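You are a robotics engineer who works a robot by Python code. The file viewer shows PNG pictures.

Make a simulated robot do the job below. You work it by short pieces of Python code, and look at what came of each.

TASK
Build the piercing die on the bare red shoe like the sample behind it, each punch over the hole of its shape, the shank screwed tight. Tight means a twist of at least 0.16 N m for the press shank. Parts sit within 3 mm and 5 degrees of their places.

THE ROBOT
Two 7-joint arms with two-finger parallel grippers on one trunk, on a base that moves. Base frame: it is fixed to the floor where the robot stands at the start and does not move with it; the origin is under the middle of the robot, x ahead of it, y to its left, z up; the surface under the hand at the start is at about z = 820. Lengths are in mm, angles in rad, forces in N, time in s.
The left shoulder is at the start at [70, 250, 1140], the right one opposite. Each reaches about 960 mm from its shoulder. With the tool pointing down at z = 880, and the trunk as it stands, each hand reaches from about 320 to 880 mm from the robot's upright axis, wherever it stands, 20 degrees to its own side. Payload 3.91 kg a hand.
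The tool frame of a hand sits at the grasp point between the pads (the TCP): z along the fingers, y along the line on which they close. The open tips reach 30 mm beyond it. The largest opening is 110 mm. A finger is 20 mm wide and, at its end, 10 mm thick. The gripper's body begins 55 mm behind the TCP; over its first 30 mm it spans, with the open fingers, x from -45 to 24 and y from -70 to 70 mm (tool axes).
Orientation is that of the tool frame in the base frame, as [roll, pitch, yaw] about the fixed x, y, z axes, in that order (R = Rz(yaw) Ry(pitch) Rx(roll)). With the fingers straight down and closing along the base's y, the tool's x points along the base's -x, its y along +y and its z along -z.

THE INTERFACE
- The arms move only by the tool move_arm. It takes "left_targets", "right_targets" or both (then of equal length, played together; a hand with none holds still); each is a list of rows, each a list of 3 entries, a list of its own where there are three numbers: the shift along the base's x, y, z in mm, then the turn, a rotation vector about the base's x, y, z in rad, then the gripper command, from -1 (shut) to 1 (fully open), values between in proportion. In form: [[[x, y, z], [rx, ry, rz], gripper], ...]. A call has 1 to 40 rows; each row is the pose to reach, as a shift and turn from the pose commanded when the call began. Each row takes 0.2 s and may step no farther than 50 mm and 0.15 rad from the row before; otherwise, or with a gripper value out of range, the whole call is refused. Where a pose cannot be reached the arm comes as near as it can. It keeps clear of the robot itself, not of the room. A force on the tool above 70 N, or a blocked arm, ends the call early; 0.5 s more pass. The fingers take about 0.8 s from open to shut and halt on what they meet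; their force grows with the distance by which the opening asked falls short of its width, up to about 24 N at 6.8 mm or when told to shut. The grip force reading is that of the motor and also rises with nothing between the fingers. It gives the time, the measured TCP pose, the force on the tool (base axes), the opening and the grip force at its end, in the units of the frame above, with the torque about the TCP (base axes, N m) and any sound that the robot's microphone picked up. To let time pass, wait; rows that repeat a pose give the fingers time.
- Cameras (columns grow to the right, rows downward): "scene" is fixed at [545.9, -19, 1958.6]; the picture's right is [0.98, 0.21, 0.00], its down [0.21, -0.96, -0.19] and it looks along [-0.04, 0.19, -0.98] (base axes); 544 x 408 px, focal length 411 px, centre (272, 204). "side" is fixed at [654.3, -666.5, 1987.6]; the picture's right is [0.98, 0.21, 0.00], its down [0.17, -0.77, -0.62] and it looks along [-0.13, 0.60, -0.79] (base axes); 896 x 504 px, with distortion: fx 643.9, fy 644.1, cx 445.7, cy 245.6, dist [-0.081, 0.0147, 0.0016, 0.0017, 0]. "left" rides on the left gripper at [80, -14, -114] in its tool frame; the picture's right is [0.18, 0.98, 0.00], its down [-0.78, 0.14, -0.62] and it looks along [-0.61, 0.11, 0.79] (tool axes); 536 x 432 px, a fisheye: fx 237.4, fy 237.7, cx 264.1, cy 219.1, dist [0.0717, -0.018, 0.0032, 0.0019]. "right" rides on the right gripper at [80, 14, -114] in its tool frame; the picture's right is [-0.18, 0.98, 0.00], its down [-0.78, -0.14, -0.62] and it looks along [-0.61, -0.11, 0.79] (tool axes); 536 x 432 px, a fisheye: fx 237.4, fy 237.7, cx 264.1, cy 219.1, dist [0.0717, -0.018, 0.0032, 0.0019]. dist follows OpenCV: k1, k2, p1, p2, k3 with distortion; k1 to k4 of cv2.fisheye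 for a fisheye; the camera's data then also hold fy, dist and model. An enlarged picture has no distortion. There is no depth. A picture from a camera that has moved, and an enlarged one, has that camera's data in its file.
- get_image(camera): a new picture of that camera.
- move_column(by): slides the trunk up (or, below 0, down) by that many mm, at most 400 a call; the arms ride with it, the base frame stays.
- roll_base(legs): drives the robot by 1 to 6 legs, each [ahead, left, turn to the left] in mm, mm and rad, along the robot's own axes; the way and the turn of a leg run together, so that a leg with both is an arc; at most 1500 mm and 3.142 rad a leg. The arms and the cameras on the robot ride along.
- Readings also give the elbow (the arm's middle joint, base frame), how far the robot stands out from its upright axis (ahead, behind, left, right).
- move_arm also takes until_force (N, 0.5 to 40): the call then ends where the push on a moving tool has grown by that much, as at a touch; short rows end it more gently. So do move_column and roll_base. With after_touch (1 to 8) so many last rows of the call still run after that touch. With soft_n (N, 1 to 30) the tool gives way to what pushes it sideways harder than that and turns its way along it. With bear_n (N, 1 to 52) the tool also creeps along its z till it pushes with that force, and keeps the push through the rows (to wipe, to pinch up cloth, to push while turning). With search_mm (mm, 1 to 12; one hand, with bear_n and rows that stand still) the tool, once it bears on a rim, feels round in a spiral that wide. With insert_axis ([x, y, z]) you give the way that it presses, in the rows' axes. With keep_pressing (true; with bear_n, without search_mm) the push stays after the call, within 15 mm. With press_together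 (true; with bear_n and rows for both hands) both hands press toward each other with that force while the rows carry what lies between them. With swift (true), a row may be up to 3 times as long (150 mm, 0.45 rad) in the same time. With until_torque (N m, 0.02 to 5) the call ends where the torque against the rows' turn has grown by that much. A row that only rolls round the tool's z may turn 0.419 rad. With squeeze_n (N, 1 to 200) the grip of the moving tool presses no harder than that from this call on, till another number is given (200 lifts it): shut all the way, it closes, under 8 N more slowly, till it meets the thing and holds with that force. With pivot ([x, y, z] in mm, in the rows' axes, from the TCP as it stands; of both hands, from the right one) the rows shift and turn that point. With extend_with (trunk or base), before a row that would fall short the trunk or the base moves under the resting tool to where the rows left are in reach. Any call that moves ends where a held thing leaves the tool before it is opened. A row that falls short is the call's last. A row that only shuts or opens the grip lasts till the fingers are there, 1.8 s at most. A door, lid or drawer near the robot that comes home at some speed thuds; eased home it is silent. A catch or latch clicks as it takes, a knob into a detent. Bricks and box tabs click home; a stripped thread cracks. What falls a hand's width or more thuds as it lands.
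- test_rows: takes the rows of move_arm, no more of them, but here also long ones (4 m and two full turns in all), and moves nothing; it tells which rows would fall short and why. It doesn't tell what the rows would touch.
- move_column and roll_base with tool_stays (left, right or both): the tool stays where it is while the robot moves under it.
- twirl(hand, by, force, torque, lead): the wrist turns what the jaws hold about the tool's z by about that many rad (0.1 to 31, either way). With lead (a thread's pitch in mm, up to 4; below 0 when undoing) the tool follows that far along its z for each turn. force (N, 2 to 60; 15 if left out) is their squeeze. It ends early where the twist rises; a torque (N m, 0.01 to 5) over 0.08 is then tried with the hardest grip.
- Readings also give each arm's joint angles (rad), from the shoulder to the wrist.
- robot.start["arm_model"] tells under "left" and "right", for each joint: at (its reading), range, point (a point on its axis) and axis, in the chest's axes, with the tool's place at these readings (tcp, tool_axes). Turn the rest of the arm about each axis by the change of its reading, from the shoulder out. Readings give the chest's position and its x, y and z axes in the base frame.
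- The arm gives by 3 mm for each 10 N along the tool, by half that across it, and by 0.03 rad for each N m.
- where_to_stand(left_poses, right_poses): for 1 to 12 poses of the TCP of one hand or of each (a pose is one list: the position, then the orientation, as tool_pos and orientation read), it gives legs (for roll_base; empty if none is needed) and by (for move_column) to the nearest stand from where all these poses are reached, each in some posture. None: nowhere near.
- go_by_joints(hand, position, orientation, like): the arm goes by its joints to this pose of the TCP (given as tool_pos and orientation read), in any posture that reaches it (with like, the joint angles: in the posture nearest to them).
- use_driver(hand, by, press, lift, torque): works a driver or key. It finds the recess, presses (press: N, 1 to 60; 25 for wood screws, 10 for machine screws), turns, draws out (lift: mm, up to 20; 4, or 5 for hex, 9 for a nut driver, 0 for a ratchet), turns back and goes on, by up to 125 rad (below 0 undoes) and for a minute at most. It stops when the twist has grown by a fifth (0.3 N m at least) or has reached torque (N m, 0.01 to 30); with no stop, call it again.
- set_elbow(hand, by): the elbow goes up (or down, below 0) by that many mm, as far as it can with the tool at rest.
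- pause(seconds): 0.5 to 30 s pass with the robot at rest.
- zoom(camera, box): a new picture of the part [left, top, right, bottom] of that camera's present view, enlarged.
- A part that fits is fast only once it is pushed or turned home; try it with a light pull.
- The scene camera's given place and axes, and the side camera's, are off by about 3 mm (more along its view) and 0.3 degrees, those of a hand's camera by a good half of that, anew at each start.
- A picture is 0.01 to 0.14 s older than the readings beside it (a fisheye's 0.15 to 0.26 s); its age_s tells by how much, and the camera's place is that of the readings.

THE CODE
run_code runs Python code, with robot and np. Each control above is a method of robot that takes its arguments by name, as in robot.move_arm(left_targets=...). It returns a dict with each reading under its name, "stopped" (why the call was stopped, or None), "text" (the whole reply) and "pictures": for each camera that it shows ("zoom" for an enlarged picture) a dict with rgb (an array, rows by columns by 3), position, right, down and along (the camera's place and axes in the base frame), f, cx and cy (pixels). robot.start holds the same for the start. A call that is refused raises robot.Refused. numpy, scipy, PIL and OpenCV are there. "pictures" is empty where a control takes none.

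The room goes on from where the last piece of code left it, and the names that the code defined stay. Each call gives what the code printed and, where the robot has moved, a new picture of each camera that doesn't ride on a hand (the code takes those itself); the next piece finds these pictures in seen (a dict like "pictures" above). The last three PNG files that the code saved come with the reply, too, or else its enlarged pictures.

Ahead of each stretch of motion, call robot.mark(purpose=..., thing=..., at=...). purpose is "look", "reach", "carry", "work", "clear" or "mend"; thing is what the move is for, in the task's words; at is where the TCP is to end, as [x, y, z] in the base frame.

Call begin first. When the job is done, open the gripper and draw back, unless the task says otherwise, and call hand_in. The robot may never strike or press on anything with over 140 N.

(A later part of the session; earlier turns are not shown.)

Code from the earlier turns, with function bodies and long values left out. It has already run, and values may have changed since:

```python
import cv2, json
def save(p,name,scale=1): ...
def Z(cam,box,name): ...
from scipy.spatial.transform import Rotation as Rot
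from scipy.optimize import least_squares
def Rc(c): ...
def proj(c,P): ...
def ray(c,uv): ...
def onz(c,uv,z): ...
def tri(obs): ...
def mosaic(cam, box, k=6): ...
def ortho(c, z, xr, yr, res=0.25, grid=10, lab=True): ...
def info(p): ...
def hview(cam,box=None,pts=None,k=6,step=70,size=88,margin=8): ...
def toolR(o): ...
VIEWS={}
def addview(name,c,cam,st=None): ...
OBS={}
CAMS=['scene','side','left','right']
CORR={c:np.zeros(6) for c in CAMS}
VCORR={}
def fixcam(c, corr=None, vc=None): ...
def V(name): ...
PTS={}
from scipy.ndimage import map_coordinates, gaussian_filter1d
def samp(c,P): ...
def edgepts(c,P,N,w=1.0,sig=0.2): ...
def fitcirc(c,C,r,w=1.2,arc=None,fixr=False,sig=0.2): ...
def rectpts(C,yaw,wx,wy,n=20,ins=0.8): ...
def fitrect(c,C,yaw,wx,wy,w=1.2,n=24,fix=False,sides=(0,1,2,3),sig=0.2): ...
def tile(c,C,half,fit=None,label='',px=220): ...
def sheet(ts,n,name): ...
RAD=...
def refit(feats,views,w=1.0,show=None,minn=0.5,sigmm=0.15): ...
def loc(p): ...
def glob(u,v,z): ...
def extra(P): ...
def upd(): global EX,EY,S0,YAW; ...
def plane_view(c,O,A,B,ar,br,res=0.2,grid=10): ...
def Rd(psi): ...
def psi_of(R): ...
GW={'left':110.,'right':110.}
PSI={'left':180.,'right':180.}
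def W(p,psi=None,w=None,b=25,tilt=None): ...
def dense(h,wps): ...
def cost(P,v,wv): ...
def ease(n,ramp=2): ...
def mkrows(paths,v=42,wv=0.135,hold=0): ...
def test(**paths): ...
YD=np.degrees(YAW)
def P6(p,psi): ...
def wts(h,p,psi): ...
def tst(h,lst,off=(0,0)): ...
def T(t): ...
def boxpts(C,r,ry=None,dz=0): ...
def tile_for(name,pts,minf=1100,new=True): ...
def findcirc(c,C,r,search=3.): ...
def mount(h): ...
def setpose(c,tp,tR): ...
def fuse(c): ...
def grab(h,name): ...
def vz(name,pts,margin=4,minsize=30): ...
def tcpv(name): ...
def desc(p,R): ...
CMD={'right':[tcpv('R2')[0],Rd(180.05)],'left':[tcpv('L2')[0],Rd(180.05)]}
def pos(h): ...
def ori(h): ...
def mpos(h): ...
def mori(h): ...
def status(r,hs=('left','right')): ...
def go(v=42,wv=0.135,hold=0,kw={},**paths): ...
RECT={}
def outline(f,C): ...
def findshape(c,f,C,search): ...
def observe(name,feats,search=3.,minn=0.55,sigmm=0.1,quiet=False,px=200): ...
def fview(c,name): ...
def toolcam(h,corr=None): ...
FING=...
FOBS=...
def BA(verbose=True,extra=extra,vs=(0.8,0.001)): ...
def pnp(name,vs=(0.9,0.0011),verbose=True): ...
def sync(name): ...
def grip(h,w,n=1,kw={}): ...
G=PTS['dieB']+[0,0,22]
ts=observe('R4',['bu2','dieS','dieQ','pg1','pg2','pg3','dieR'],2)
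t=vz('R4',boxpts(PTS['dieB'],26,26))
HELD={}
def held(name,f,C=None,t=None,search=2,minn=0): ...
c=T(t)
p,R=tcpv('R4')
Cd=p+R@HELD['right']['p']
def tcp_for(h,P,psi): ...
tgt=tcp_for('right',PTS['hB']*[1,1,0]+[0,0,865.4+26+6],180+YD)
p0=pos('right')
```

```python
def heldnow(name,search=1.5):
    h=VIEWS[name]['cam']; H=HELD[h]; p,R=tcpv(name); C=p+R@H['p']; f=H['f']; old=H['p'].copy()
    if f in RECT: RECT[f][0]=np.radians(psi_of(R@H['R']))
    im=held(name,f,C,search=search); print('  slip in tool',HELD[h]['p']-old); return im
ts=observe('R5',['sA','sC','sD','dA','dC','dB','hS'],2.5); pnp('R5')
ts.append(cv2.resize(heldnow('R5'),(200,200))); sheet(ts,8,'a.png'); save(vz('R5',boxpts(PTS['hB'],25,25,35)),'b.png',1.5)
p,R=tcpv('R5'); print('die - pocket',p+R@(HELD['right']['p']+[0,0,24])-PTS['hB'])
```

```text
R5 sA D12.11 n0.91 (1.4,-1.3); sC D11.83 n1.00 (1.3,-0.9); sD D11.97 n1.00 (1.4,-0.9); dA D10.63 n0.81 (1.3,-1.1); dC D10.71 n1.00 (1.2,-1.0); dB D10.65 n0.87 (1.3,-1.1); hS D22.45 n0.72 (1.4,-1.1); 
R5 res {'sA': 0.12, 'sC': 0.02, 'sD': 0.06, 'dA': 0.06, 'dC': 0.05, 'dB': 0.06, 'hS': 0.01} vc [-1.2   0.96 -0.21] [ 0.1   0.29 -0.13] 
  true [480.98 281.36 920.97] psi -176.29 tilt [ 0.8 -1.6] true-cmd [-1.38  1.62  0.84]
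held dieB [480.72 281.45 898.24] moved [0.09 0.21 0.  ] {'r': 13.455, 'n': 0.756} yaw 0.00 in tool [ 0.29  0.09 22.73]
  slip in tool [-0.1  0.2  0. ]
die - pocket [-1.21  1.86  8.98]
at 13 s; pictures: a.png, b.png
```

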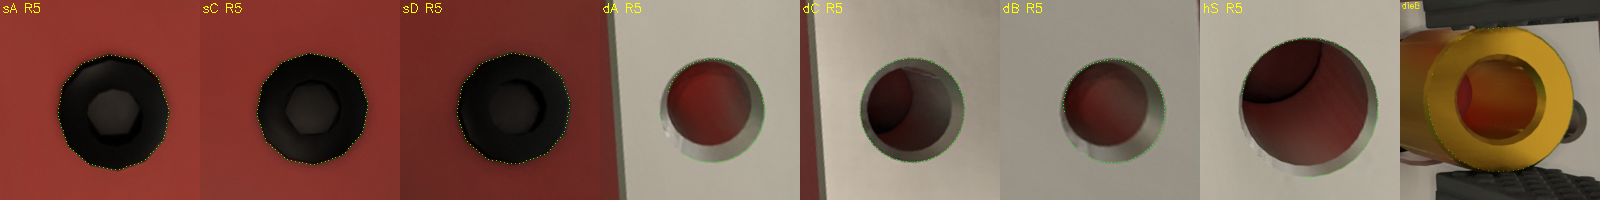

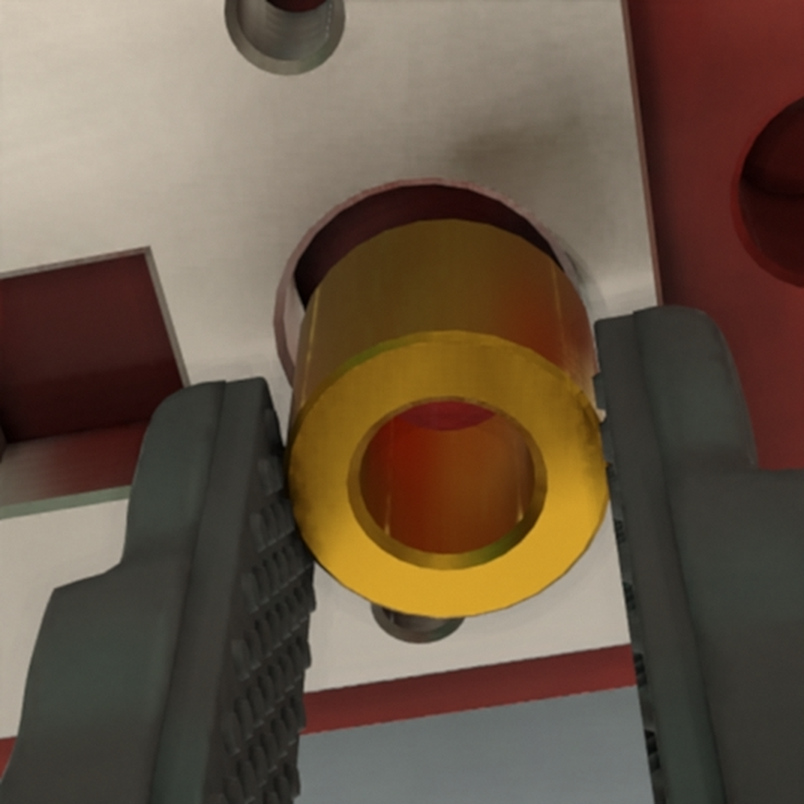

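```python
sync('R5'); ps=180+YD
def at(f,z): p=PTS[f].copy(); p[2]=z; return p
a=tcp_for('right',at('hB',865.4+24+4),ps); b=tcp_for('right',at('hB',849.5+24-1.5),ps)
robot.mark(purpose='carry',thing='big round die',at=b.tolist())
r=go(right=[W(a,ps,0,2,(0,0)),W(b,ps,0)],v=5,hold=2,kw=dict(until_force=10))
grab('right','R6'); ts=observe('R6',['sA','sC','sD','dC','hS'],2.5); pnp('R6'); ts.append(cv2.resize(heldnow('R6'),(200,200))); sheet(ts,8,'a.png'); save(vz('R6',boxpts(PTS['hB'],25,25,15)),'b.png',1.5)
```

```text
t14.8 right [484.5 279.  911.6] psi -176.24 tilt [2.5 2.2] meas-cmd [ 2.2 -0.5  0. ] F [-2.2, -0.3, 1.3] T [0.02, 0.08, -0.06] w 26.7 gf 24.2 j67 [1.587, -1.494]
STOPPED: stopped in row 6 (right hand): the force on the tool changed by as much as was asked; the commanded pose now lies on the row's line, as far along as the tool got
  > right joints allow a turn about the tool's z of: [4.538, -1.396]
  > stopped in row 6 (right hand): the force on the tool changed by as much as was asked; the commanded pose now lies on the row's line, as far along as the tool got
R6 sA D12.14 n0.91 (0.5,-0.3); sC D11.87 n1.00 (0.3,0.3); sD D12.03 n0.97 (0.7,0.5); dC D10.74 n1.00 (0.3,0.1); hS D22.50 n0.73 (0.5,-0.1); 
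R6 res {'sA': 0.07, 'sC': 0.01, 'sD': 0.08, 'dC': 0.08, 'hS': 0.05} vc [-0.21 -0.21 -0.57] [-0.43  0.39 -0.46] 
  true [483.28 278.46 910.76] psi -176.31 tilt [1.6 1.8] true-cmd [ 1.01 -1.07 -0.84]
held dieB [482.94 278.53 888.04] moved [-0.   -0.04  0.  ] {'r': 13.569, 'n': 0.689} yaw 0.00 in tool [ 0.3   0.06 22.73]
  slip in tool [ 0.01 -0.04 -0.  ]
at 15 s; pictures: scene, side, a.png, b.png
```

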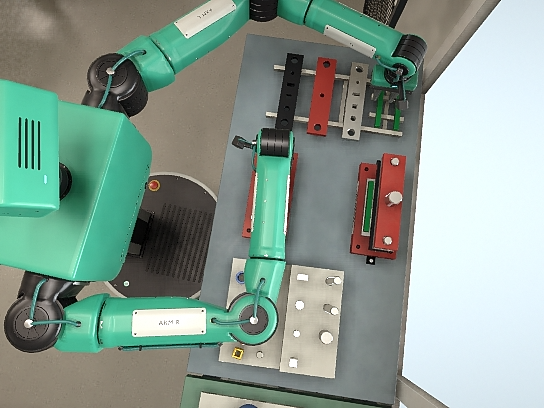

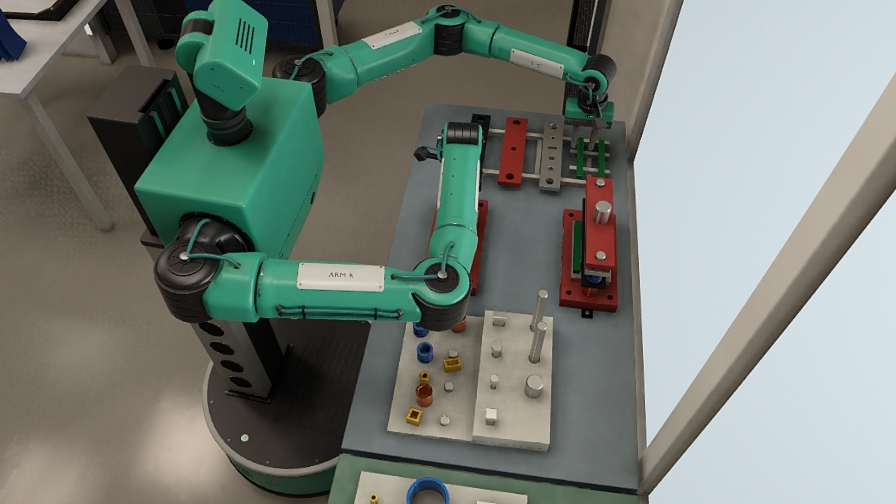

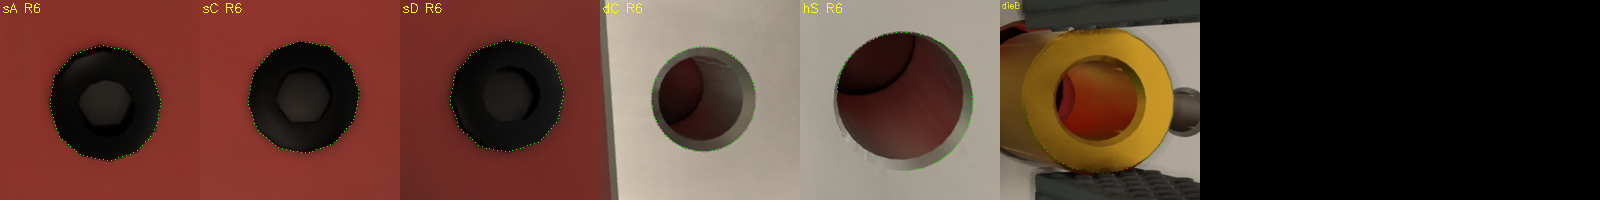

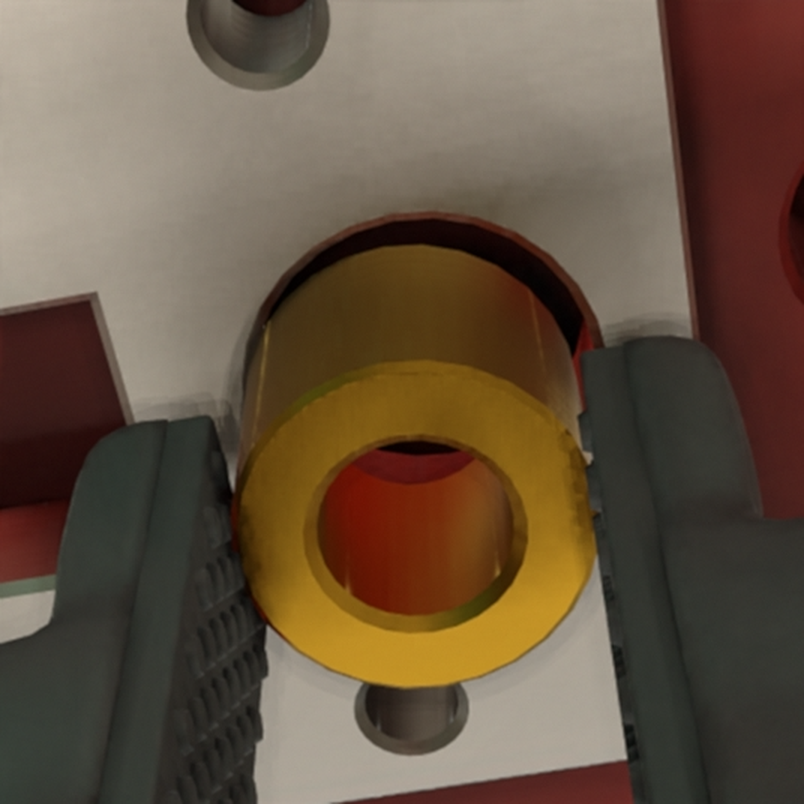

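```python
sync('R6'); CMD['right'][0]+=[0.2,0,0]
a=tcp_for('right',at('hB',888.0),ps); b=tcp_for('right',at('hB',849.5+24-1.5),ps)
r=go(right=[W(a,ps,0,0.3,(0,0)),W(b,ps,0)],v=3,hold=2,kw=dict(until_force=12))
grab('right','R7'); ts=observe('R7',['sA','sC','sD','dC','hS'],2.5); pnp('R7'); ts.append(cv2.resize(heldnow('R7'),(200,200))); save(vz('R7',boxpts(PTS['hB'],25,25,15)),'b.png',1.5)
```

```text
t16.4 right [484.4 279.4 911.1] psi -175.78 tilt [0.3 4. ] meas-cmd [ 2.1 -0.2  0. ] F [-2.0, 1.3, -0.4] T [0.03, 0.05, 0.01] w 26.7 gf 23.8 j67 [1.585, -1.503]
STOPPED: stopped in row 5 (right hand): the force on the tool changed by as much as was asked; the commanded pose now lies on the row's line, as far along as the tool got
  > right joints allow a turn about the tool's z of: [4.538, -1.396]
  > stopped in row 5 (right hand): the force on the tool changed by as much as was asked; the commanded pose now lies on the row's line, as far along as the tool got
R7 sA D12.15 n0.90 (0.6,-0.3); sC D11.83 n1.00 (0.3,0.2); sD D12.00 n0.99 (0.5,0.3); dC D10.71 n1.00 (0.3,0.2); hS D22.51 n0.73 (0.6,0.0); 
R7 res {'sA': 0.11, 'sC': 0.03, 'sD': 0.03, 'dC': 0.09, 'hS': 0.04} vc [-0.3  -0.25 -0.29] [ 0.47  0.18 -0.76] 
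  true [483.23 279.1  910.13] psi -175.82 tilt [1.3 3.3] true-cmd [ 0.96 -0.47 -0.97]
held dieB [483.13 279.08 887.4 ] moved [ 0.28 -0.09  0.  ] {'r': 13.632, 'n': 0.567} yaw 0.00 in tool [ 0.02 -0.05 22.73]
  slip in tool [-0.27 -0.11 -0.  ]
at 16 s; pictures: scene, side, b.png
```

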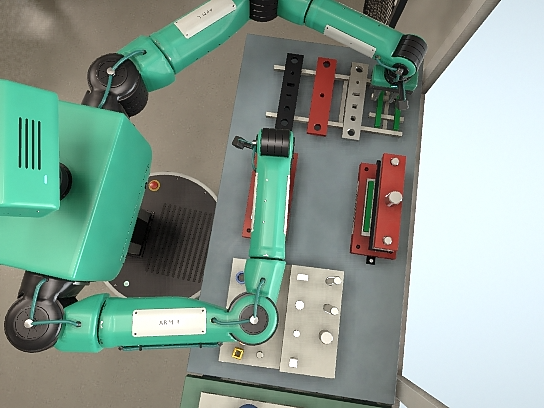

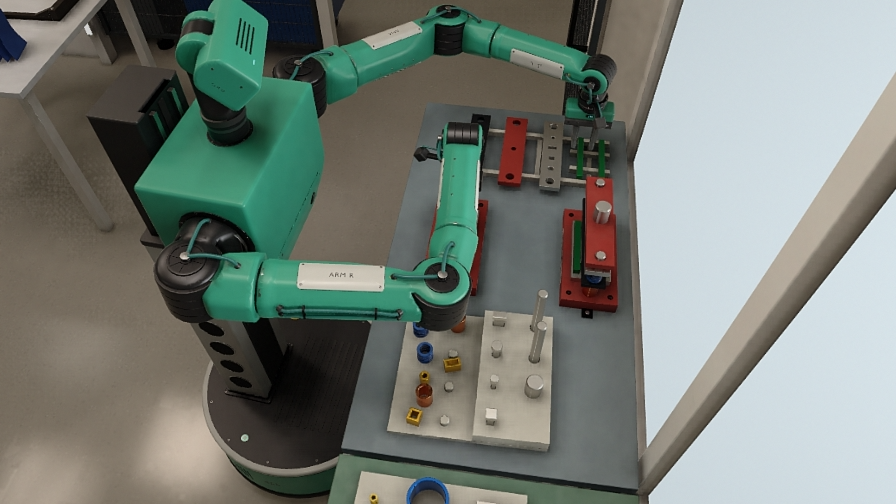

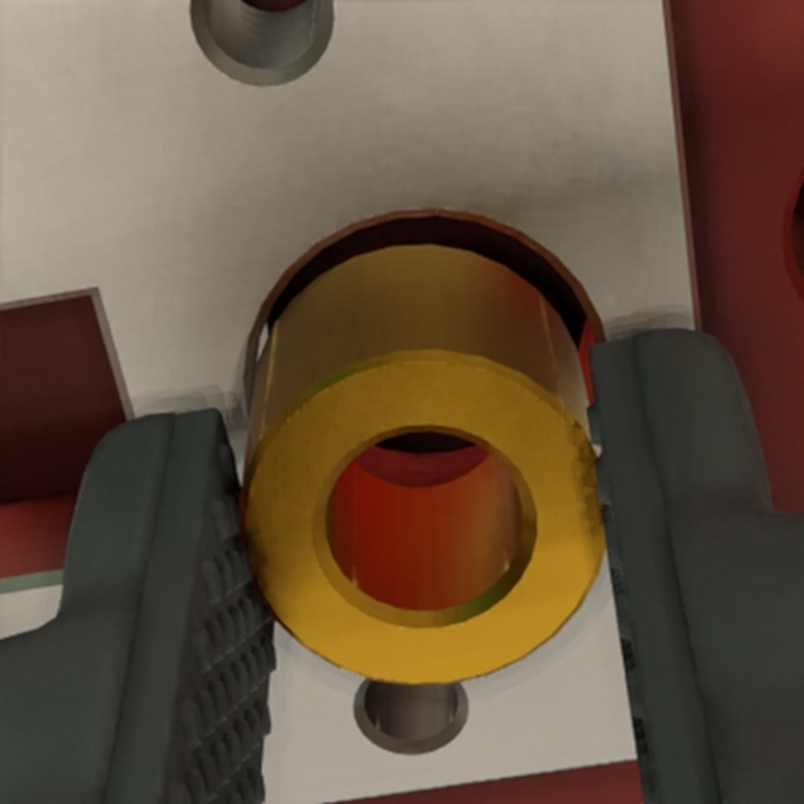

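```python
ts=[]
for n in('R4','R5','R6','R7'):
    t=VIEWS[n]['tiles'][-1]; c=T(t); p,R=tcpv(n); C=p+R@np.array([.3,0,22.73])
    f1=fitcirc(c,C,13.45,.6); fi=fitcirc(c,C,8.2,.8)
    Cb=C-[0,0,22.6]; best=None
    f2=fitcirc(c,findshape(c,'dieB',Cb,.2)+[{'R4':0,'R5':0,'R6':1.5,'R7':2}[n],0,0],14,1.5,arc=(135,235),fixr=True)
    print(n,'top',R.T@(f1['C']-p),'%.2f'%f1['r'],'inner',R.T@(fi['C']-p),'%.2f'%fi['r'],'bottom',R.T@(f2['C']-p),f2['n'],'world',f2['C']-PTS['hB'])
    ts.append(tile(c,Cb,24,f2,n,400))
sheet(ts,4,'a.png')
```

```text
R4 top [ 0.39 -0.11 22.73] 13.40 inner [ 0.18 -0.05 22.73] 8.19 bottom [ 0.38  0.05 45.33] 0.9285714285714286 world [  97.44 -448.48  -32.49]
R5 top [ 0.38  0.03 22.73] 13.42 inner [ 0.47 -0.08 22.73] 8.40 bottom [ 0.52 -0.05 45.33] 1.0 world [-1.44  1.71 10.38]
R6 top [ 0.23  0.03 22.73] 13.60 inner [ 0.15 -0.04 22.73] 8.34 bottom [-0.02 -0.12 45.33] 1.0 world [ 1.26 -1.19  0.17]
R7 top [ 0.29 -0.1  22.73] 13.88 inner [ 0.15 -0.03 22.73] 8.44 bottom [-0.59 -0.36 45.33] 0.9857142857142858 world [ 1.73 -0.76 -0.46]
at 16 s; pictures: a.png
```

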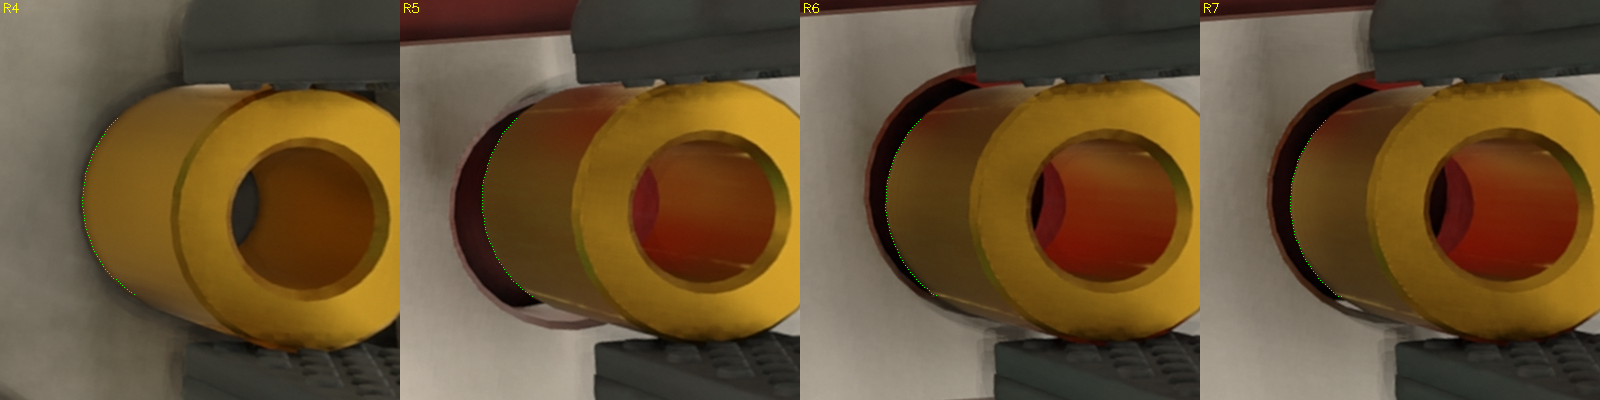

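```python
def arc3(r,z,a0,a1,n=30,c=(0,0)):
    a=np.radians(np.linspace(a0,a1,n)); return np.stack([c[0]+r*np.cos(a),c[1]+r*np.sin(a),z+0*a],1),np.stack([-np.sin(a),np.cos(a),0*a],1)
def seg3(a,b,n=20):
    a=np.array(a,float); b=np.array(b,float); d=(b-a)/np.linalg.norm(b-a); return a+(b-a)*np.linspace(0,1,n)[:,None],np.tile(d,(n,1))
def imedges(c,P,D,w,sig=1.2):
    uv=proj(c,P); tv=proj(c,P+.1*D)-uv; tv/=np.linalg.norm(tv,axis=1)[:,None]; nv=tv[:,::-1]*[1,-1]
    s=np.arange(-w-4,w+4.01,.25); I=0; im=c['rgb']
    for dt in(-2,-1,0,1,2):
        q=uv[:,None]+nv[:,None]*s[None,:,None]+tv[:,None]*dt
        I=I+np.sqrt(4+np.stack([map_coordinates(im[...,i],[q[...,1],q[...,0]],order=1,output=np.float32,mode='nearest') for i in range(3)],-1))
    g=np.linalg.norm(gaussian_filter1d(I/5,sig/.25,axis=1,order=1),axis=2)*4*(np.abs(s)<=w); j=g.argmax(1)
    return uv+nv*s[j][:,None],nv,g[np.arange(len(j)),j]*(np.abs(s[j])<w-.3)
def fitpose(c,curves,p,R,x0=np.zeros(6),prior=(2,2,1,.1,.1,.1),ws=(8,4,2.5),ref=None):
    # curves in the part's frame (p,R); returns shift and turn in that frame
    P=np.vstack([a for a,b in curves]); D=np.vstack([b for a,b in curves]); x=np.array(x0,float); lab=np.concatenate([[i]*len(a) for i,(a,b) in enumerate(curves)])
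    def place(x): Q=Rot.from_rotvec(x[3:]).as_matrix(); return p+(P@Q.T+x[:3])@R.T,D@Q.T@R.T
    for w in ws:
        q,nv,g=imedges(c,*place(x),w); k=g>0.06
        f=lambda x:np.r_[((proj(c,place(x)[0])-q)*nv).sum(1)[k]/1.0,x/np.array(prior)*3]
        x=least_squares(f,x,loss='cauchy',f_scale=.7,x_scale=[1,1,1,.02,.02,.02]).x
    e=((proj(c,place(x)[0])-q)*nv).sum(1); im=c['rgb'].copy()
    for u in proj(c,place(x)[0]): cv2.circle(im,(int(round(u[0])),int(round(u[1]))),1,(0,255,255),-1)
    print('  pose',x[:3],'deg',np.degrees(x[3:]),'res',[round(float(np.median(e[k&(lab==i)])),2) if (k&(lab==i)).any() else None for i in range(len(curves))],'in %.2f'%np.mean(np.abs(e[k])<1))
    return x,im
cur=[arc3(13.4,0,-50,50),arc3(13.4,0,130,230),arc3(8.25,0,-70,70),arc3(8.25,0,110,250),arc3(14,22.6,-45,45)]
ims=[]
for n,x0 in(('R4',0),('R5',0),('R6',-.03),('R7',-.07)):
    p,R=tcpv(n); x,im=fitpose(T(VIEWS[n]['tiles'][-1]),cur,p+R@[.3,0,22.73],R,[0,0,0,0,x0,0],ws=(4,3,2.5)); ims.append(im)
    Q=Rot.from_rotvec(x[3:]).as_matrix(); print(n,'foot - pocket',p+R@([.3,0,22.73]+x[:3]+Q@[0,0,24])-PTS['hB'])
save(np.hstack(ims[1:]),'a.png')
```

```text
pose [ 0.15 -0.04 -0.17] deg [-0.07  0.1   0.  ] res [-0.1, 0.47, 1.53, -0.28, 0.01] in 0.86
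R4 foot - pocket [  97.32 -448.54  -33.72]
  pose [ 0.29 -0.02 -0.44] deg [-0.12  0.34  0.  ] res [-0.21, 0.24, -1.53, -0.23, 0.01] in 0.77
R5 foot - pocket [-1.65  1.77  9.42]
  pose [ 0.53  0.09 -1.01] deg [ 0.51 -1.34  0.01] res [-0.16, 0.03, 1.63, -0.07, 0.02] in 0.81
R6 foot - pocket [ 0.97 -1.22 -0.21]
  pose [ 0.84  0.19 -1.41] deg [ 1.43 -3.61  0.01] res [0.06, 0.03, -1.6, -0.22, -0.02] in 0.85
R7 foot - pocket [ 1.51 -0.83 -0.4 ]
at 16 s; pictures: a.png
```

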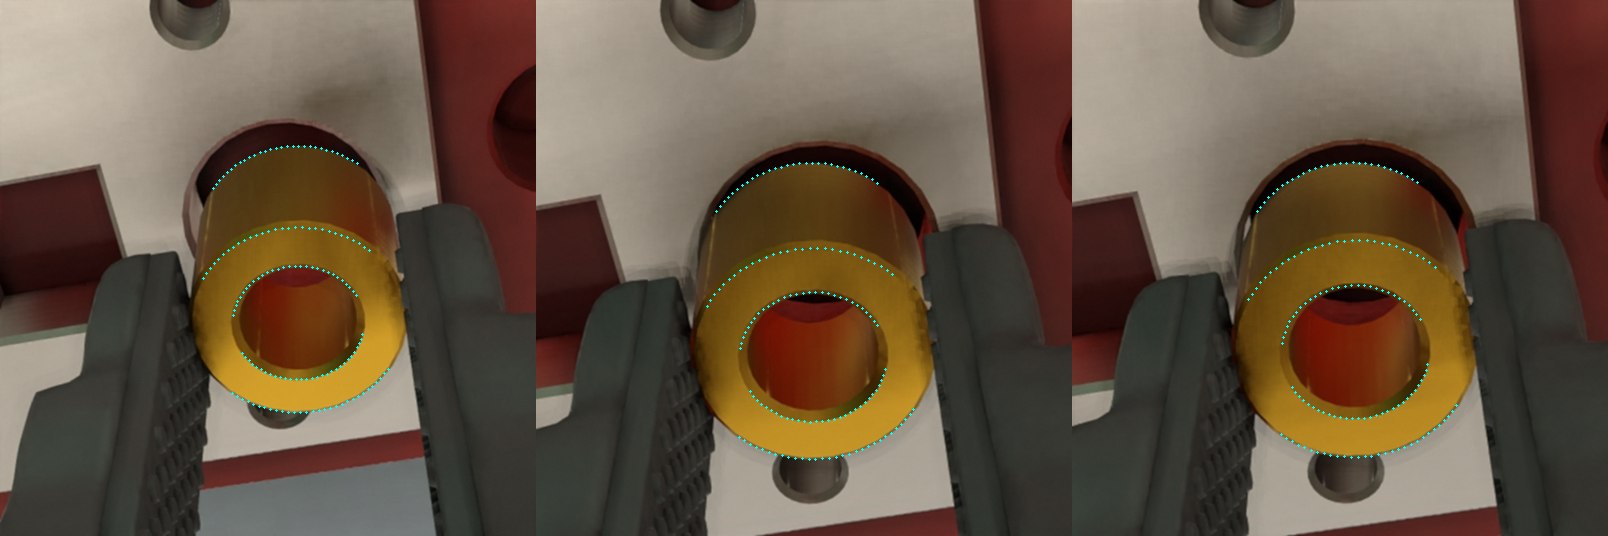

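```python
def aim(h,Pl,Ql,target,psi):
    # hand pose that puts the part's point Pl (tool frame) at target, with the part's axes Ql upright
    R=Rd(psi)@Ql.T; ps_=psi_of(R); ps_+=360*np.round((psi-ps_)/360); tl=Rot.from_matrix(R@Rd(ps_).T).as_rotvec()[:2]
    return np.array(target)-R@Pl,ps_,tuple(tl)
Ql=Rot.from_rotvec([x[3]*.5,x[4],0]).as_matrix(); Pf=np.array([.3,0,22.73])+x[:3]+Rot.from_rotvec(x[3:]).as_matrix()@[0,0,24]
sync('R7'); p1,ps1,tl=aim('right',Pf,Ql,at('hB',865.4+2),ps); print(p1,ps1,tl)
robot.mark(purpose='mend',thing='big round die',at=p1.tolist())
p0=pos('right')
r=go(right=[W(p0+[0,0,2],None,0,1),W(p1,ps1,0,tilt=tl)],v=2,wv=.03,hold=2)
grab('right','R8'); ts=observe('R8',['sA','sC','sD','dC','hS'],2.5); pnp('R8'); t=vz('R8',boxpts(PTS['hB'],25,25,20))
p,R=tcpv('R8'); x,im=fitpose(T(t),cur,p+R@[.3,0,22.73],R,x,ws=(4,3,2.5)); Q=Rot.from_rotvec(x[3:]).as_matrix()
print('foot - pocket',p+R@([.3,0,22.73]+x[:3]+Q@[0,0,24])-PTS['hB'],'axis',R@Q@[0,0,1000]); save(im,'a.png',1.5)
```

```text
[484.46 279.62 912.6 ] 183.9474760360385 (np.float64(0.008113072777547), np.float64(0.06376438497131137))
t17.6 right [484.3 279.4 912.2] psi -175.78 tilt [ 0.5 56.2] meas-cmd [-0.2 -0.2 -0.4] F [0.3, -0.2, -1.4] T [-0.02, -0.03, 0.0] w 26.7 gf 23.7 j67 [1.593, -1.532]
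  > right joints allow a turn about the tool's z of: [4.538, -1.396]
R8 sA D12.12 n0.92 (-0.5,0.1); sC D11.77 n1.00 (-0.6,-0.0); sD D11.92 n0.99 (-0.9,-0.0); dC D10.67 n1.00 (-0.7,0.2); hS D22.49 n0.76 (-0.7,0.3); 
R8 res {'sA': 0.13, 'sC': 0.04, 'sD': 0.03, 'dC': 0.11, 'hS': 0.04} vc [ 0.58 -0.17  0.31] [ 1.11 -0.05 -0.47] 
  true [484.85 279.29 912.19] psi -175.87 tilt [ 2.  55.7] true-cmd [ 0.39 -0.34 -0.41]
  pose [ 0.88  0.18 -1.49] deg [ 1.44 -3.62  0.01] res [-0.15, 0.09, -1.67, -0.05, -0.0] in 0.89
foot - pocket [ 0.73 -0.63  1.8 ] axis [   9.06  -18.55 -999.79]
at 18 s; pictures: scene, side, a.png
```

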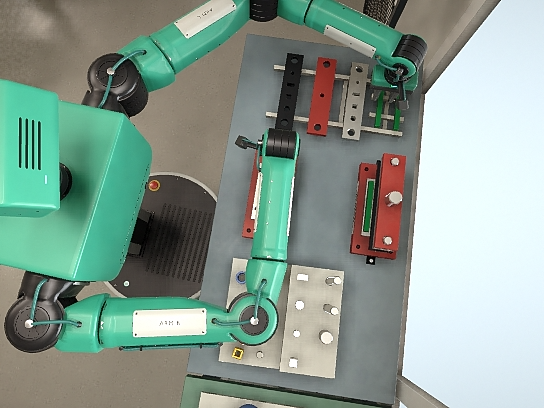

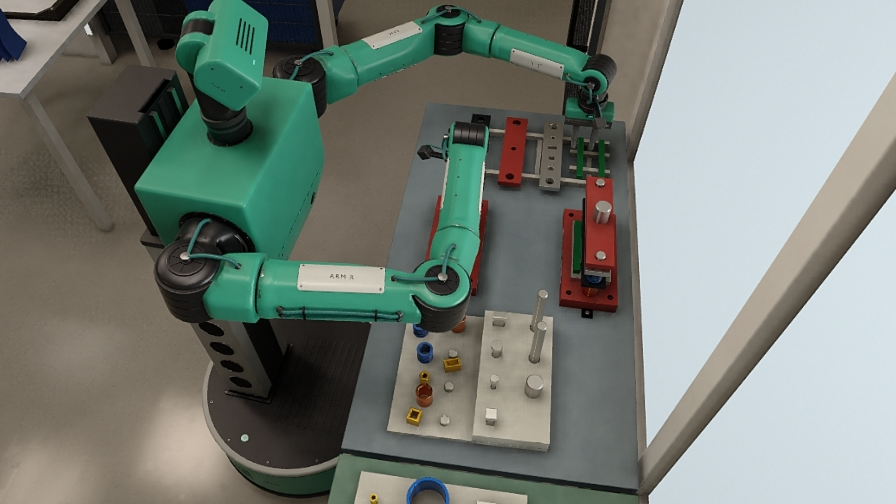

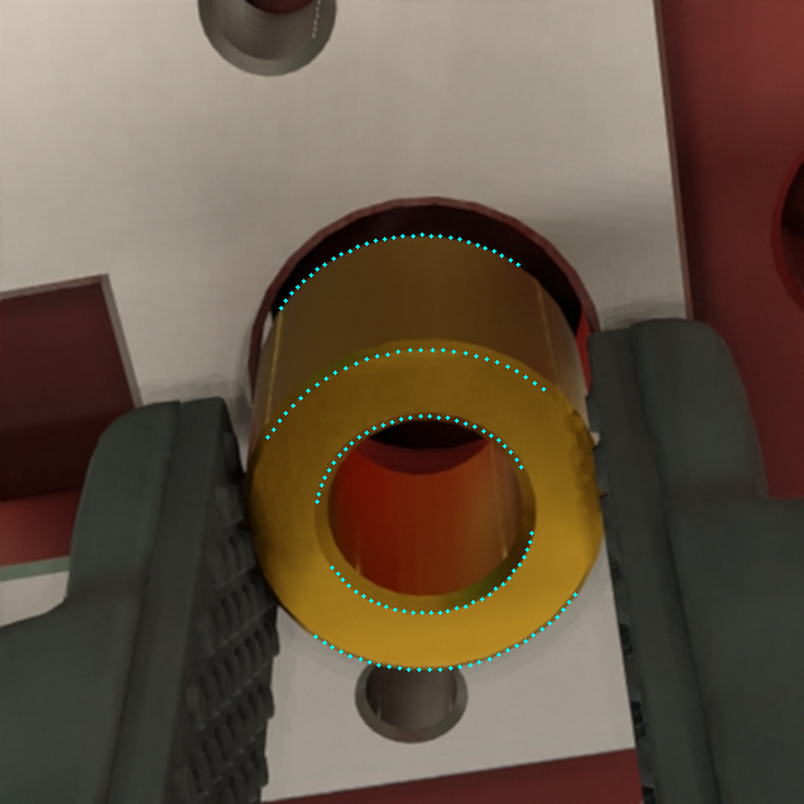

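```python
ft=fitcirc(T(t),PTS['hB'],15.25,.6,arc=(120,250),fixr=True); print(ft['C']-PTS['hB'],ft['n'])
Ql=Q; Pf=np.array([.3,0,22.73])+x[:3]+Q@[0,0,24]
sync('R8'); p1,ps1,tl=aim('right',Pf,Ql,at('hB',865.4+1.5),ps); p2=p1-[0,0,1.5+15]; print(p1,tl)
robot.mark(purpose='carry',thing='big round die',at=p2.tolist())
r=go(right=[W(p1,ps1,0,.3,tl),W(p2,ps1,0,tilt=tl)],v=2.5,wv=.01,hold=2,kw=dict(until_force=6))
grab('right','R9'); ts=observe('R9',['sA','sC','sD','dC','hS'],2.5); pnp('R9'); t=vz('R9',boxpts(PTS['hB'],25,25,20))
p,R=tcpv('R9'); x9,im=fitpose(T(t),cur[:4],p+R@[.3,0,22.73],R,x,ws=(4,3,2.5)); Q=Rot.from_rotvec(x9[3:]).as_matrix()
print('foot - pocket',p+R@([.3,0,22.73]+x9[:3]+Q@[0,0,24])-PTS['hB'],'axis',R@Q@[0,0,1000]); save(im,'a.png',1.5)
```

```text
[-0.06  0.07  0.  ] 1.0
[484.52 279.07 912.01] (np.float64(0.020750026158620614), np.float64(0.06468441741151505))
t20.5 right [483.7 279.2 897.3] psi -176.30 tilt [17.  72.2] meas-cmd [-0.8  0.1  0. ] F [-0.4, 0.9, -0.1] T [-0.03, -0.05, -0.04] w 26.7 gf 23.8 j67 [1.567, -1.531]
STOPPED: stopped in row 12 (right hand): the force on the tool changed by as much as was asked; the commanded pose now lies on the row's line, as far along as the tool got
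  > right joints allow a turn about the tool's z of: [4.712, -1.396]
  > stopped in row 12 (right hand): the force on the tool changed by as much as was asked; the commanded pose now lies on the row's line, as far along as the tool got
R9 sA D12.09 n0.90 (0.1,-0.0); sC D11.83 n1.00 (-0.1,-0.5); sD D11.99 n0.98 (-0.0,-0.4); dC D10.69 n1.00 (-0.1,-0.4); hS D22.35 n0.73 (-0.2,-0.1); 
R9 res {'sA': 0.07, 'sC': 0.01, 'sD': 0.09, 'dC': 0.09, 'hS': 0.06} vc [0.03 0.42 0.21] [-0.83  0.42 -0.53] 
  true [483.76 279.23 897.06] psi -176.36 tilt [16.6 70.3] true-cmd [-0.76  0.17 -0.24]
  pose [ 1.28  0.24 -2.15] deg [ 1.65 -2.88  0.01] res [0.11, -0.03, -0.96, -0.01] in 0.89
foot - pocket [ -1.68  -0.11 -12.61] axis [ -18.24   -8.91 -999.79]
at 20 s; pictures: scene, side, a.png
```

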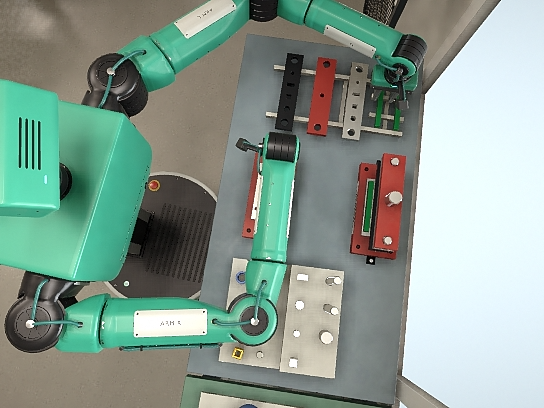

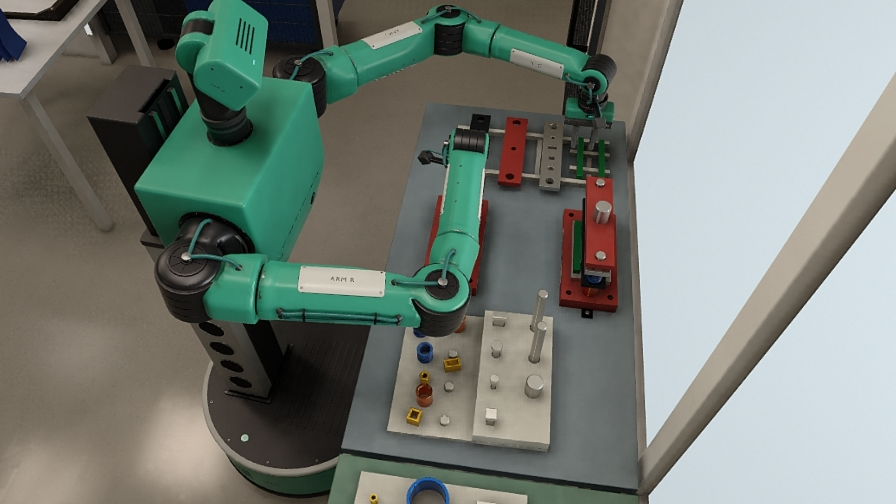

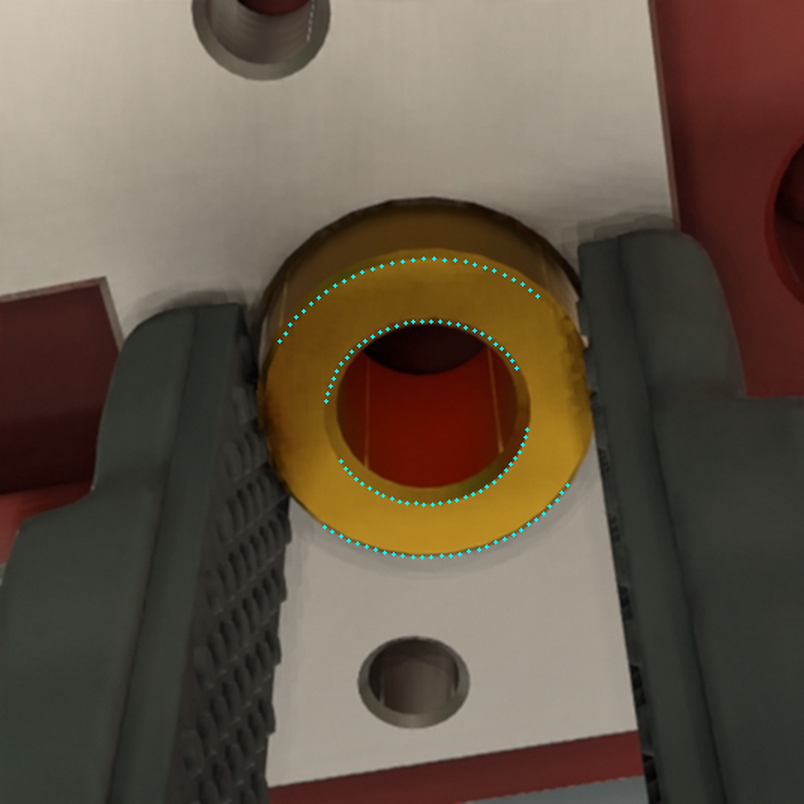

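```python
sync('R9'); p0=pos('right')
robot.mark(purpose='clear',thing='big round die',at=(p0+[0,0,40]).tolist())
r=grip('right',38)
psQ=90+np.degrees(RECT['dieQ'][0]); G=PTS['dieQ']+[0,0,60]
robot.mark(purpose='reach',thing='square die',at=G.tolist())
r=go(right=[W(p0+[0,0,55],PSI['right'],38,25),W(G+[0,0,35],psQ,40,25,(0,0)),W(G,psQ,40)],hold=1)
for k in list(OBS):
    if k[1]=='dieB' and k[0] not in('SC0','SI0','R0','R2','R3'): del OBS[k]
grab('right','R10'); ts=observe('R10',['bu2','dieS','pg2','pg3','dieQ','dieR'],2.5); pnp('R10')
r=robot.pause(seconds=0.6); status(r,['right'])
grab('right','R11'); ts+=observe('R11',['bu2','dieS','pg2','pg3','dieQ','dieR'],2.5); pnp('R11')
sheet(ts,6,'a.png'); save(VIEWS['R11']['rgb'],'b.png',1.5); zz=Z('side',[410,195,500,265],'c.png')
```

```text
t21.0 right [483.9 278.9 897.4] psi -176.30 tilt [14.8 74.1] meas-cmd [ 0.1 -0.3  0.3] F [0.0, 0.7, -0.1] T [0.0, -0.04, -0.02] w 37.5 gf 0.2 j67 [1.567, -1.531]
  > right joints allow a turn about the tool's z of: [4.712, -1.396]
t25.3 right [ 494.1 -206.6  916.9] psi 83.19 tilt [0.2 1.6] meas-cmd [0.4 0.2 1.2] F [-0.9, -0.3, -0.4] T [0.03, -0.03, 0.03] w 39.7 gf 0.0 j67 [1.576, -0.328]
  > right joints allow a turn about the tool's z of: [3.316, -2.618]
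R10 bu2 D31.34 n0.92 (-1.9,-0.4); dieS D18.80 n0.93 (-1.7,-0.2); pg2 D14.97 n0.81 (-1.6,-0.2); pg3 D14.95 n0.90 (-1.6,-0.2); dieQ 23.04x23.13 y-6.66 n0.94 (-1.5,0.0); dieR 30.90x16.90 y21.60 n0.32 (-0.2,-2.9) REJ; 
R10 res {'bu2': 0.31, 'dieS': 0.05, 'pg2': 0.05, 'pg3': 0.05, 'dieQ': 0.22} vc [1.62 0.19 0.03] [-0.17  0.07 -0.3 ] 
  true [ 495.69 -206.99  916.5 ] psi 83.11 tilt [-1.1  2.6] true-cmd [ 2.   -0.23  0.79]
t25.9 right [ 494.1 -206.5  917. ] psi 83.19 tilt [0.2 1.6] meas-cmd [0.4 0.3 1.3] F [-0.3, -0.1, 1.3] T [0.02, 0.04, 0.04] w 39.7 gf 0.1 j67 [1.576, -0.328]
R11 bu2 D31.33 n0.89 (-1.6,-1.4); dieS D18.76 n0.93 (-1.4,-1.2); pg2 D14.97 n0.82 (-1.3,-1.2); pg3 D14.93 n0.86 (-1.4,-1.1); dieQ 23.00x23.11 y-6.71 n0.94 (-1.2,-0.9); dieR 30.90x16.90 y21.05 n0.30 (-0.8,-1.5) REJ; 
R11 res {'bu2': 0.31, 'dieS': 0.04, 'pg2': 0.08, 'pg3': 0.01, 'dieQ': 0.23} vc [1.37 1.18 0.15] [-0.09  0.07 -0.09] 
  true [ 495.45 -205.94  916.71] psi 83.12 tilt [-1.   2.6] true-cmd [1.75 0.81 1.  ]
at 26 s; pictures: scene, side, a.png, b.png, c.png
```

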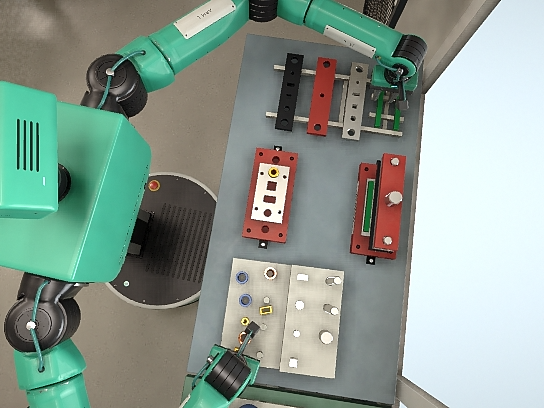

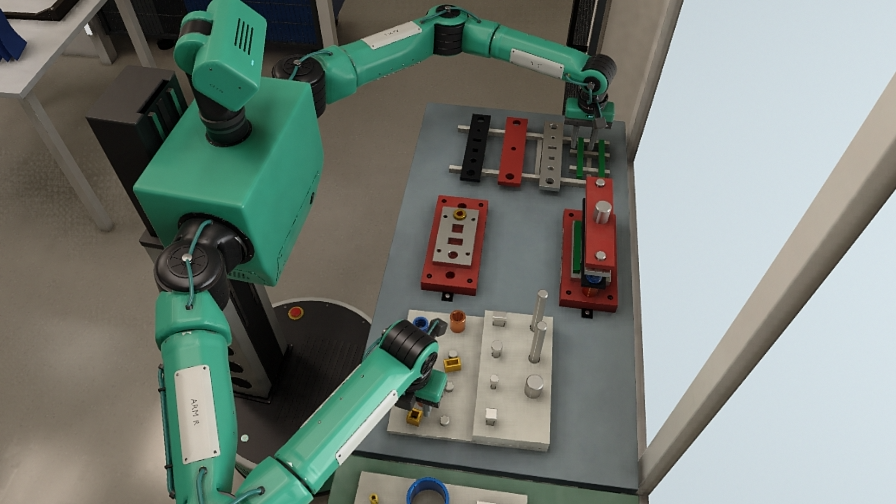

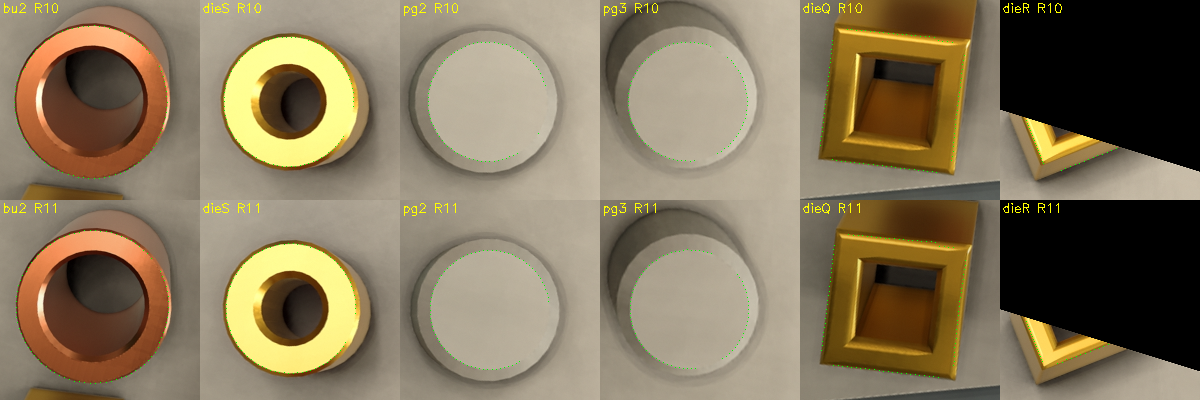

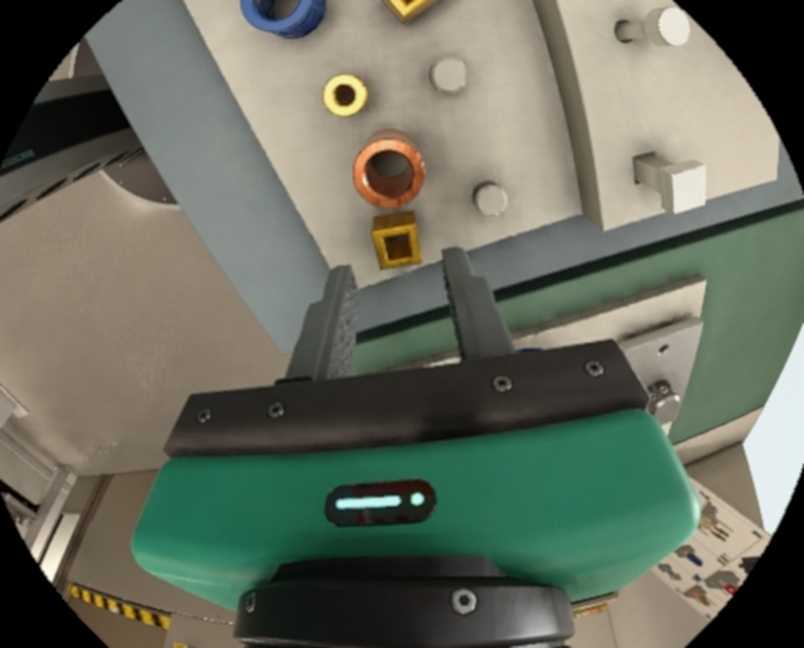

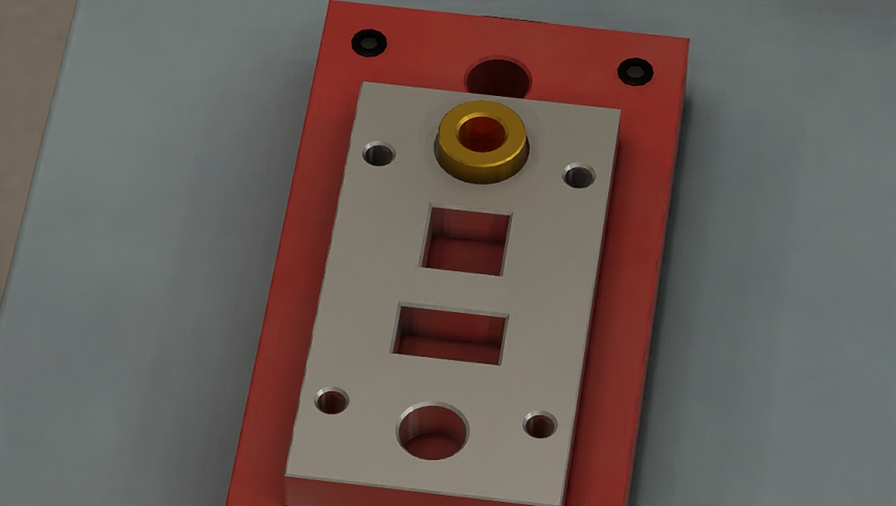

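```python
def topz(c,f,xy,z0,rng=3,yaw=None):
    # height of a top face whose middle is known to be at xy
    best=None; C=np.array([xy[0],xy[1],z0],float); C1=findshape(c,f,C,rng)
    ft=fitrect(c,C1,*RECT[f],0.6) if f in RECT else fitcirc(c,C1,RAD[f],0.5)
    d=ft['C']-c['position']; s=((C-c['position'])[:2]@d[:2])/(d[:2]@d[:2]); P=c['position']+s*d
    return P,ft
zz['cam']='side'; print(topz(fixcam(zz),'dieB',PTS['hB'],873.5)[0],PTS['hB'])
def mkrows(paths,v=42,wv=0.135,hold=0,v0=8,v1=2.5,k=0.45):
    D={h:dense(h,p) for h,p in paths.items()}; TT={}
    for h,(P,R0) in D.items():
        s=cost(P,v,wv); ss=np.linspace(0,s[-1],600); 
        sp=np.minimum(1,np.minimum(min(1,v0/v)+.7*ss,min(1,v1/v)+k*(s[-1]-ss))); tt=np.r_[0,np.cumsum(np.diff(ss)/((sp[1:]+sp[:-1])/2))]
        TT[h]=(s,ss,tt)
    n=max(1,int(np.ceil(max(t[2][-1] for t in TT.values())))); out={}; end={}
    for h,(P,R0) in D.items():
        s,ss,tt=TT[h]; e=np.interp(np.arange(1,n+1)/n*tt[-1],tt,ss)
        Q=np.stack([np.interp(e,s,P[:,j]) for j in range(7)],1); rows=[]
        for q in Q:
            R=Rot.from_rotvec([q[4],q[5],0]).as_matrix()@Rd(q[3]); rv=Rot.from_matrix(R@R0.T).as_rotvec()
            if abs(q[3]-P[0,3])>170 and rv[2]*(q[3]-P[0,3])<0: rv=rv*(1-2*np.pi/np.linalg.norm(rv))
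            rows.append([[float(x) for x in q[:3]-P[0,:3]],[float(x) for x in rv],float(np.clip(q[6]/55-1,-1,1))])
        out[h+'_targets']=rows+[rows[-1]]*hold; end[h]=Q[-1]
    return out,end
def go(v=42,wv=0.135,hold=0,kw={},v0=8,v1=2.5,**paths):
    rows,end=mkrows(paths,v,wv,hold,v0,v1); r=robot.move_arm(**rows,**kw)
    for h in paths:
        q=end[h]; GW[h]=q[6]; PSI[h]=q[3]
        CMD[h]=[q[:3].copy(),Rot.from_rotvec([q[4],q[5],0]).as_matrix()@Rd(q[3])]
        if r.get('stopped'): CMD[h][0][2]=r[h+'_tool_pos'][2]
    status(r,list(paths)); return r
for k in list(OBS):
    if k[0]=='R10': del OBS[k]
BA(verbose=False)
sync('R11'); G=PTS['dieQ'].copy(); G[2]=855.4-9+30
robot.mark(purpose='reach',thing='square die',at=G.tolist())
r=go(right=[W(G+[0,0,20],psQ,40,10,(0,0)),W(G,psQ,40)],v=18,v1=4)
r=grip('right',0,2)
grab('right','R12'); ts=observe('R12',['bu2','dieS','pg2','pg3'],2); pnp('R12')
t=vz('R12',boxpts(PTS['dieQ'],24,24)); save(t,'b.png',1.5); ts.append(cv2.resize(held('R12','dieQ',G-[0,0,21],t=t),(200,200))); sheet(ts,8,'a.png')
```

```text
[481.95 279.6  872.98] [481.97 279.61 865.26]
S0 [485.62 222.61 865.59] 3.861308130262895
t27.3 right [ 492.7 -208.8  874. ] psi 83.19 tilt [0.2 1.6] meas-cmd [-0.5 -1.9 -2.4] F [-0.7, -0.3, 0.5] T [-0.01, 0.03, -0.02] w 39.7 gf 0.1 j67 [1.511, -0.332]
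  > right joints allow a turn about the tool's z of: [3.316, -2.618]
t28.1 right [ 492.2 -208.8  874. ] psi 83.25 tilt [ 2.6 -3.9] meas-cmd [-1.  -1.9 -2.4] F [0.2, 1.1, -0.4] T [-0.01, 0.02, 0.01] w 23.0 gf 24.0 j67 [1.506, -0.33]
  > right joints allow a turn about the tool's z of: [3.316, -2.618]
R12 bu2 D31.08 n0.87 (0.4,-0.7); dieS D18.67 n0.93 (0.6,-0.9); pg2 D14.88 n0.86 (0.4,-0.8); pg3 D15.47 n0.63 (0.7,-0.6); 
R12 res {'bu2': 0.14, 'dieS': 0.1, 'pg2': 0.1, 'pg3': 0.25} vc [-0.55  0.82  0.3 ] [ 0.05  0.09 -0.35] 
  true [ 492.19 -207.2   874.75] psi 83.16 tilt [ 1.2 -4.1] true-cmd [-1.01 -0.28 -1.65]
held dieQ [ 492.13 -206.5   855.4 ] moved [-1.07  0.41  0.  ] {'wx': 23.104, 'wy': 23.23, 'n': 0.854} yaw -6.50 in tool [ 0.65 -0.22 19.35]
at 28 s; pictures: scene, side, b.png, a.png
```

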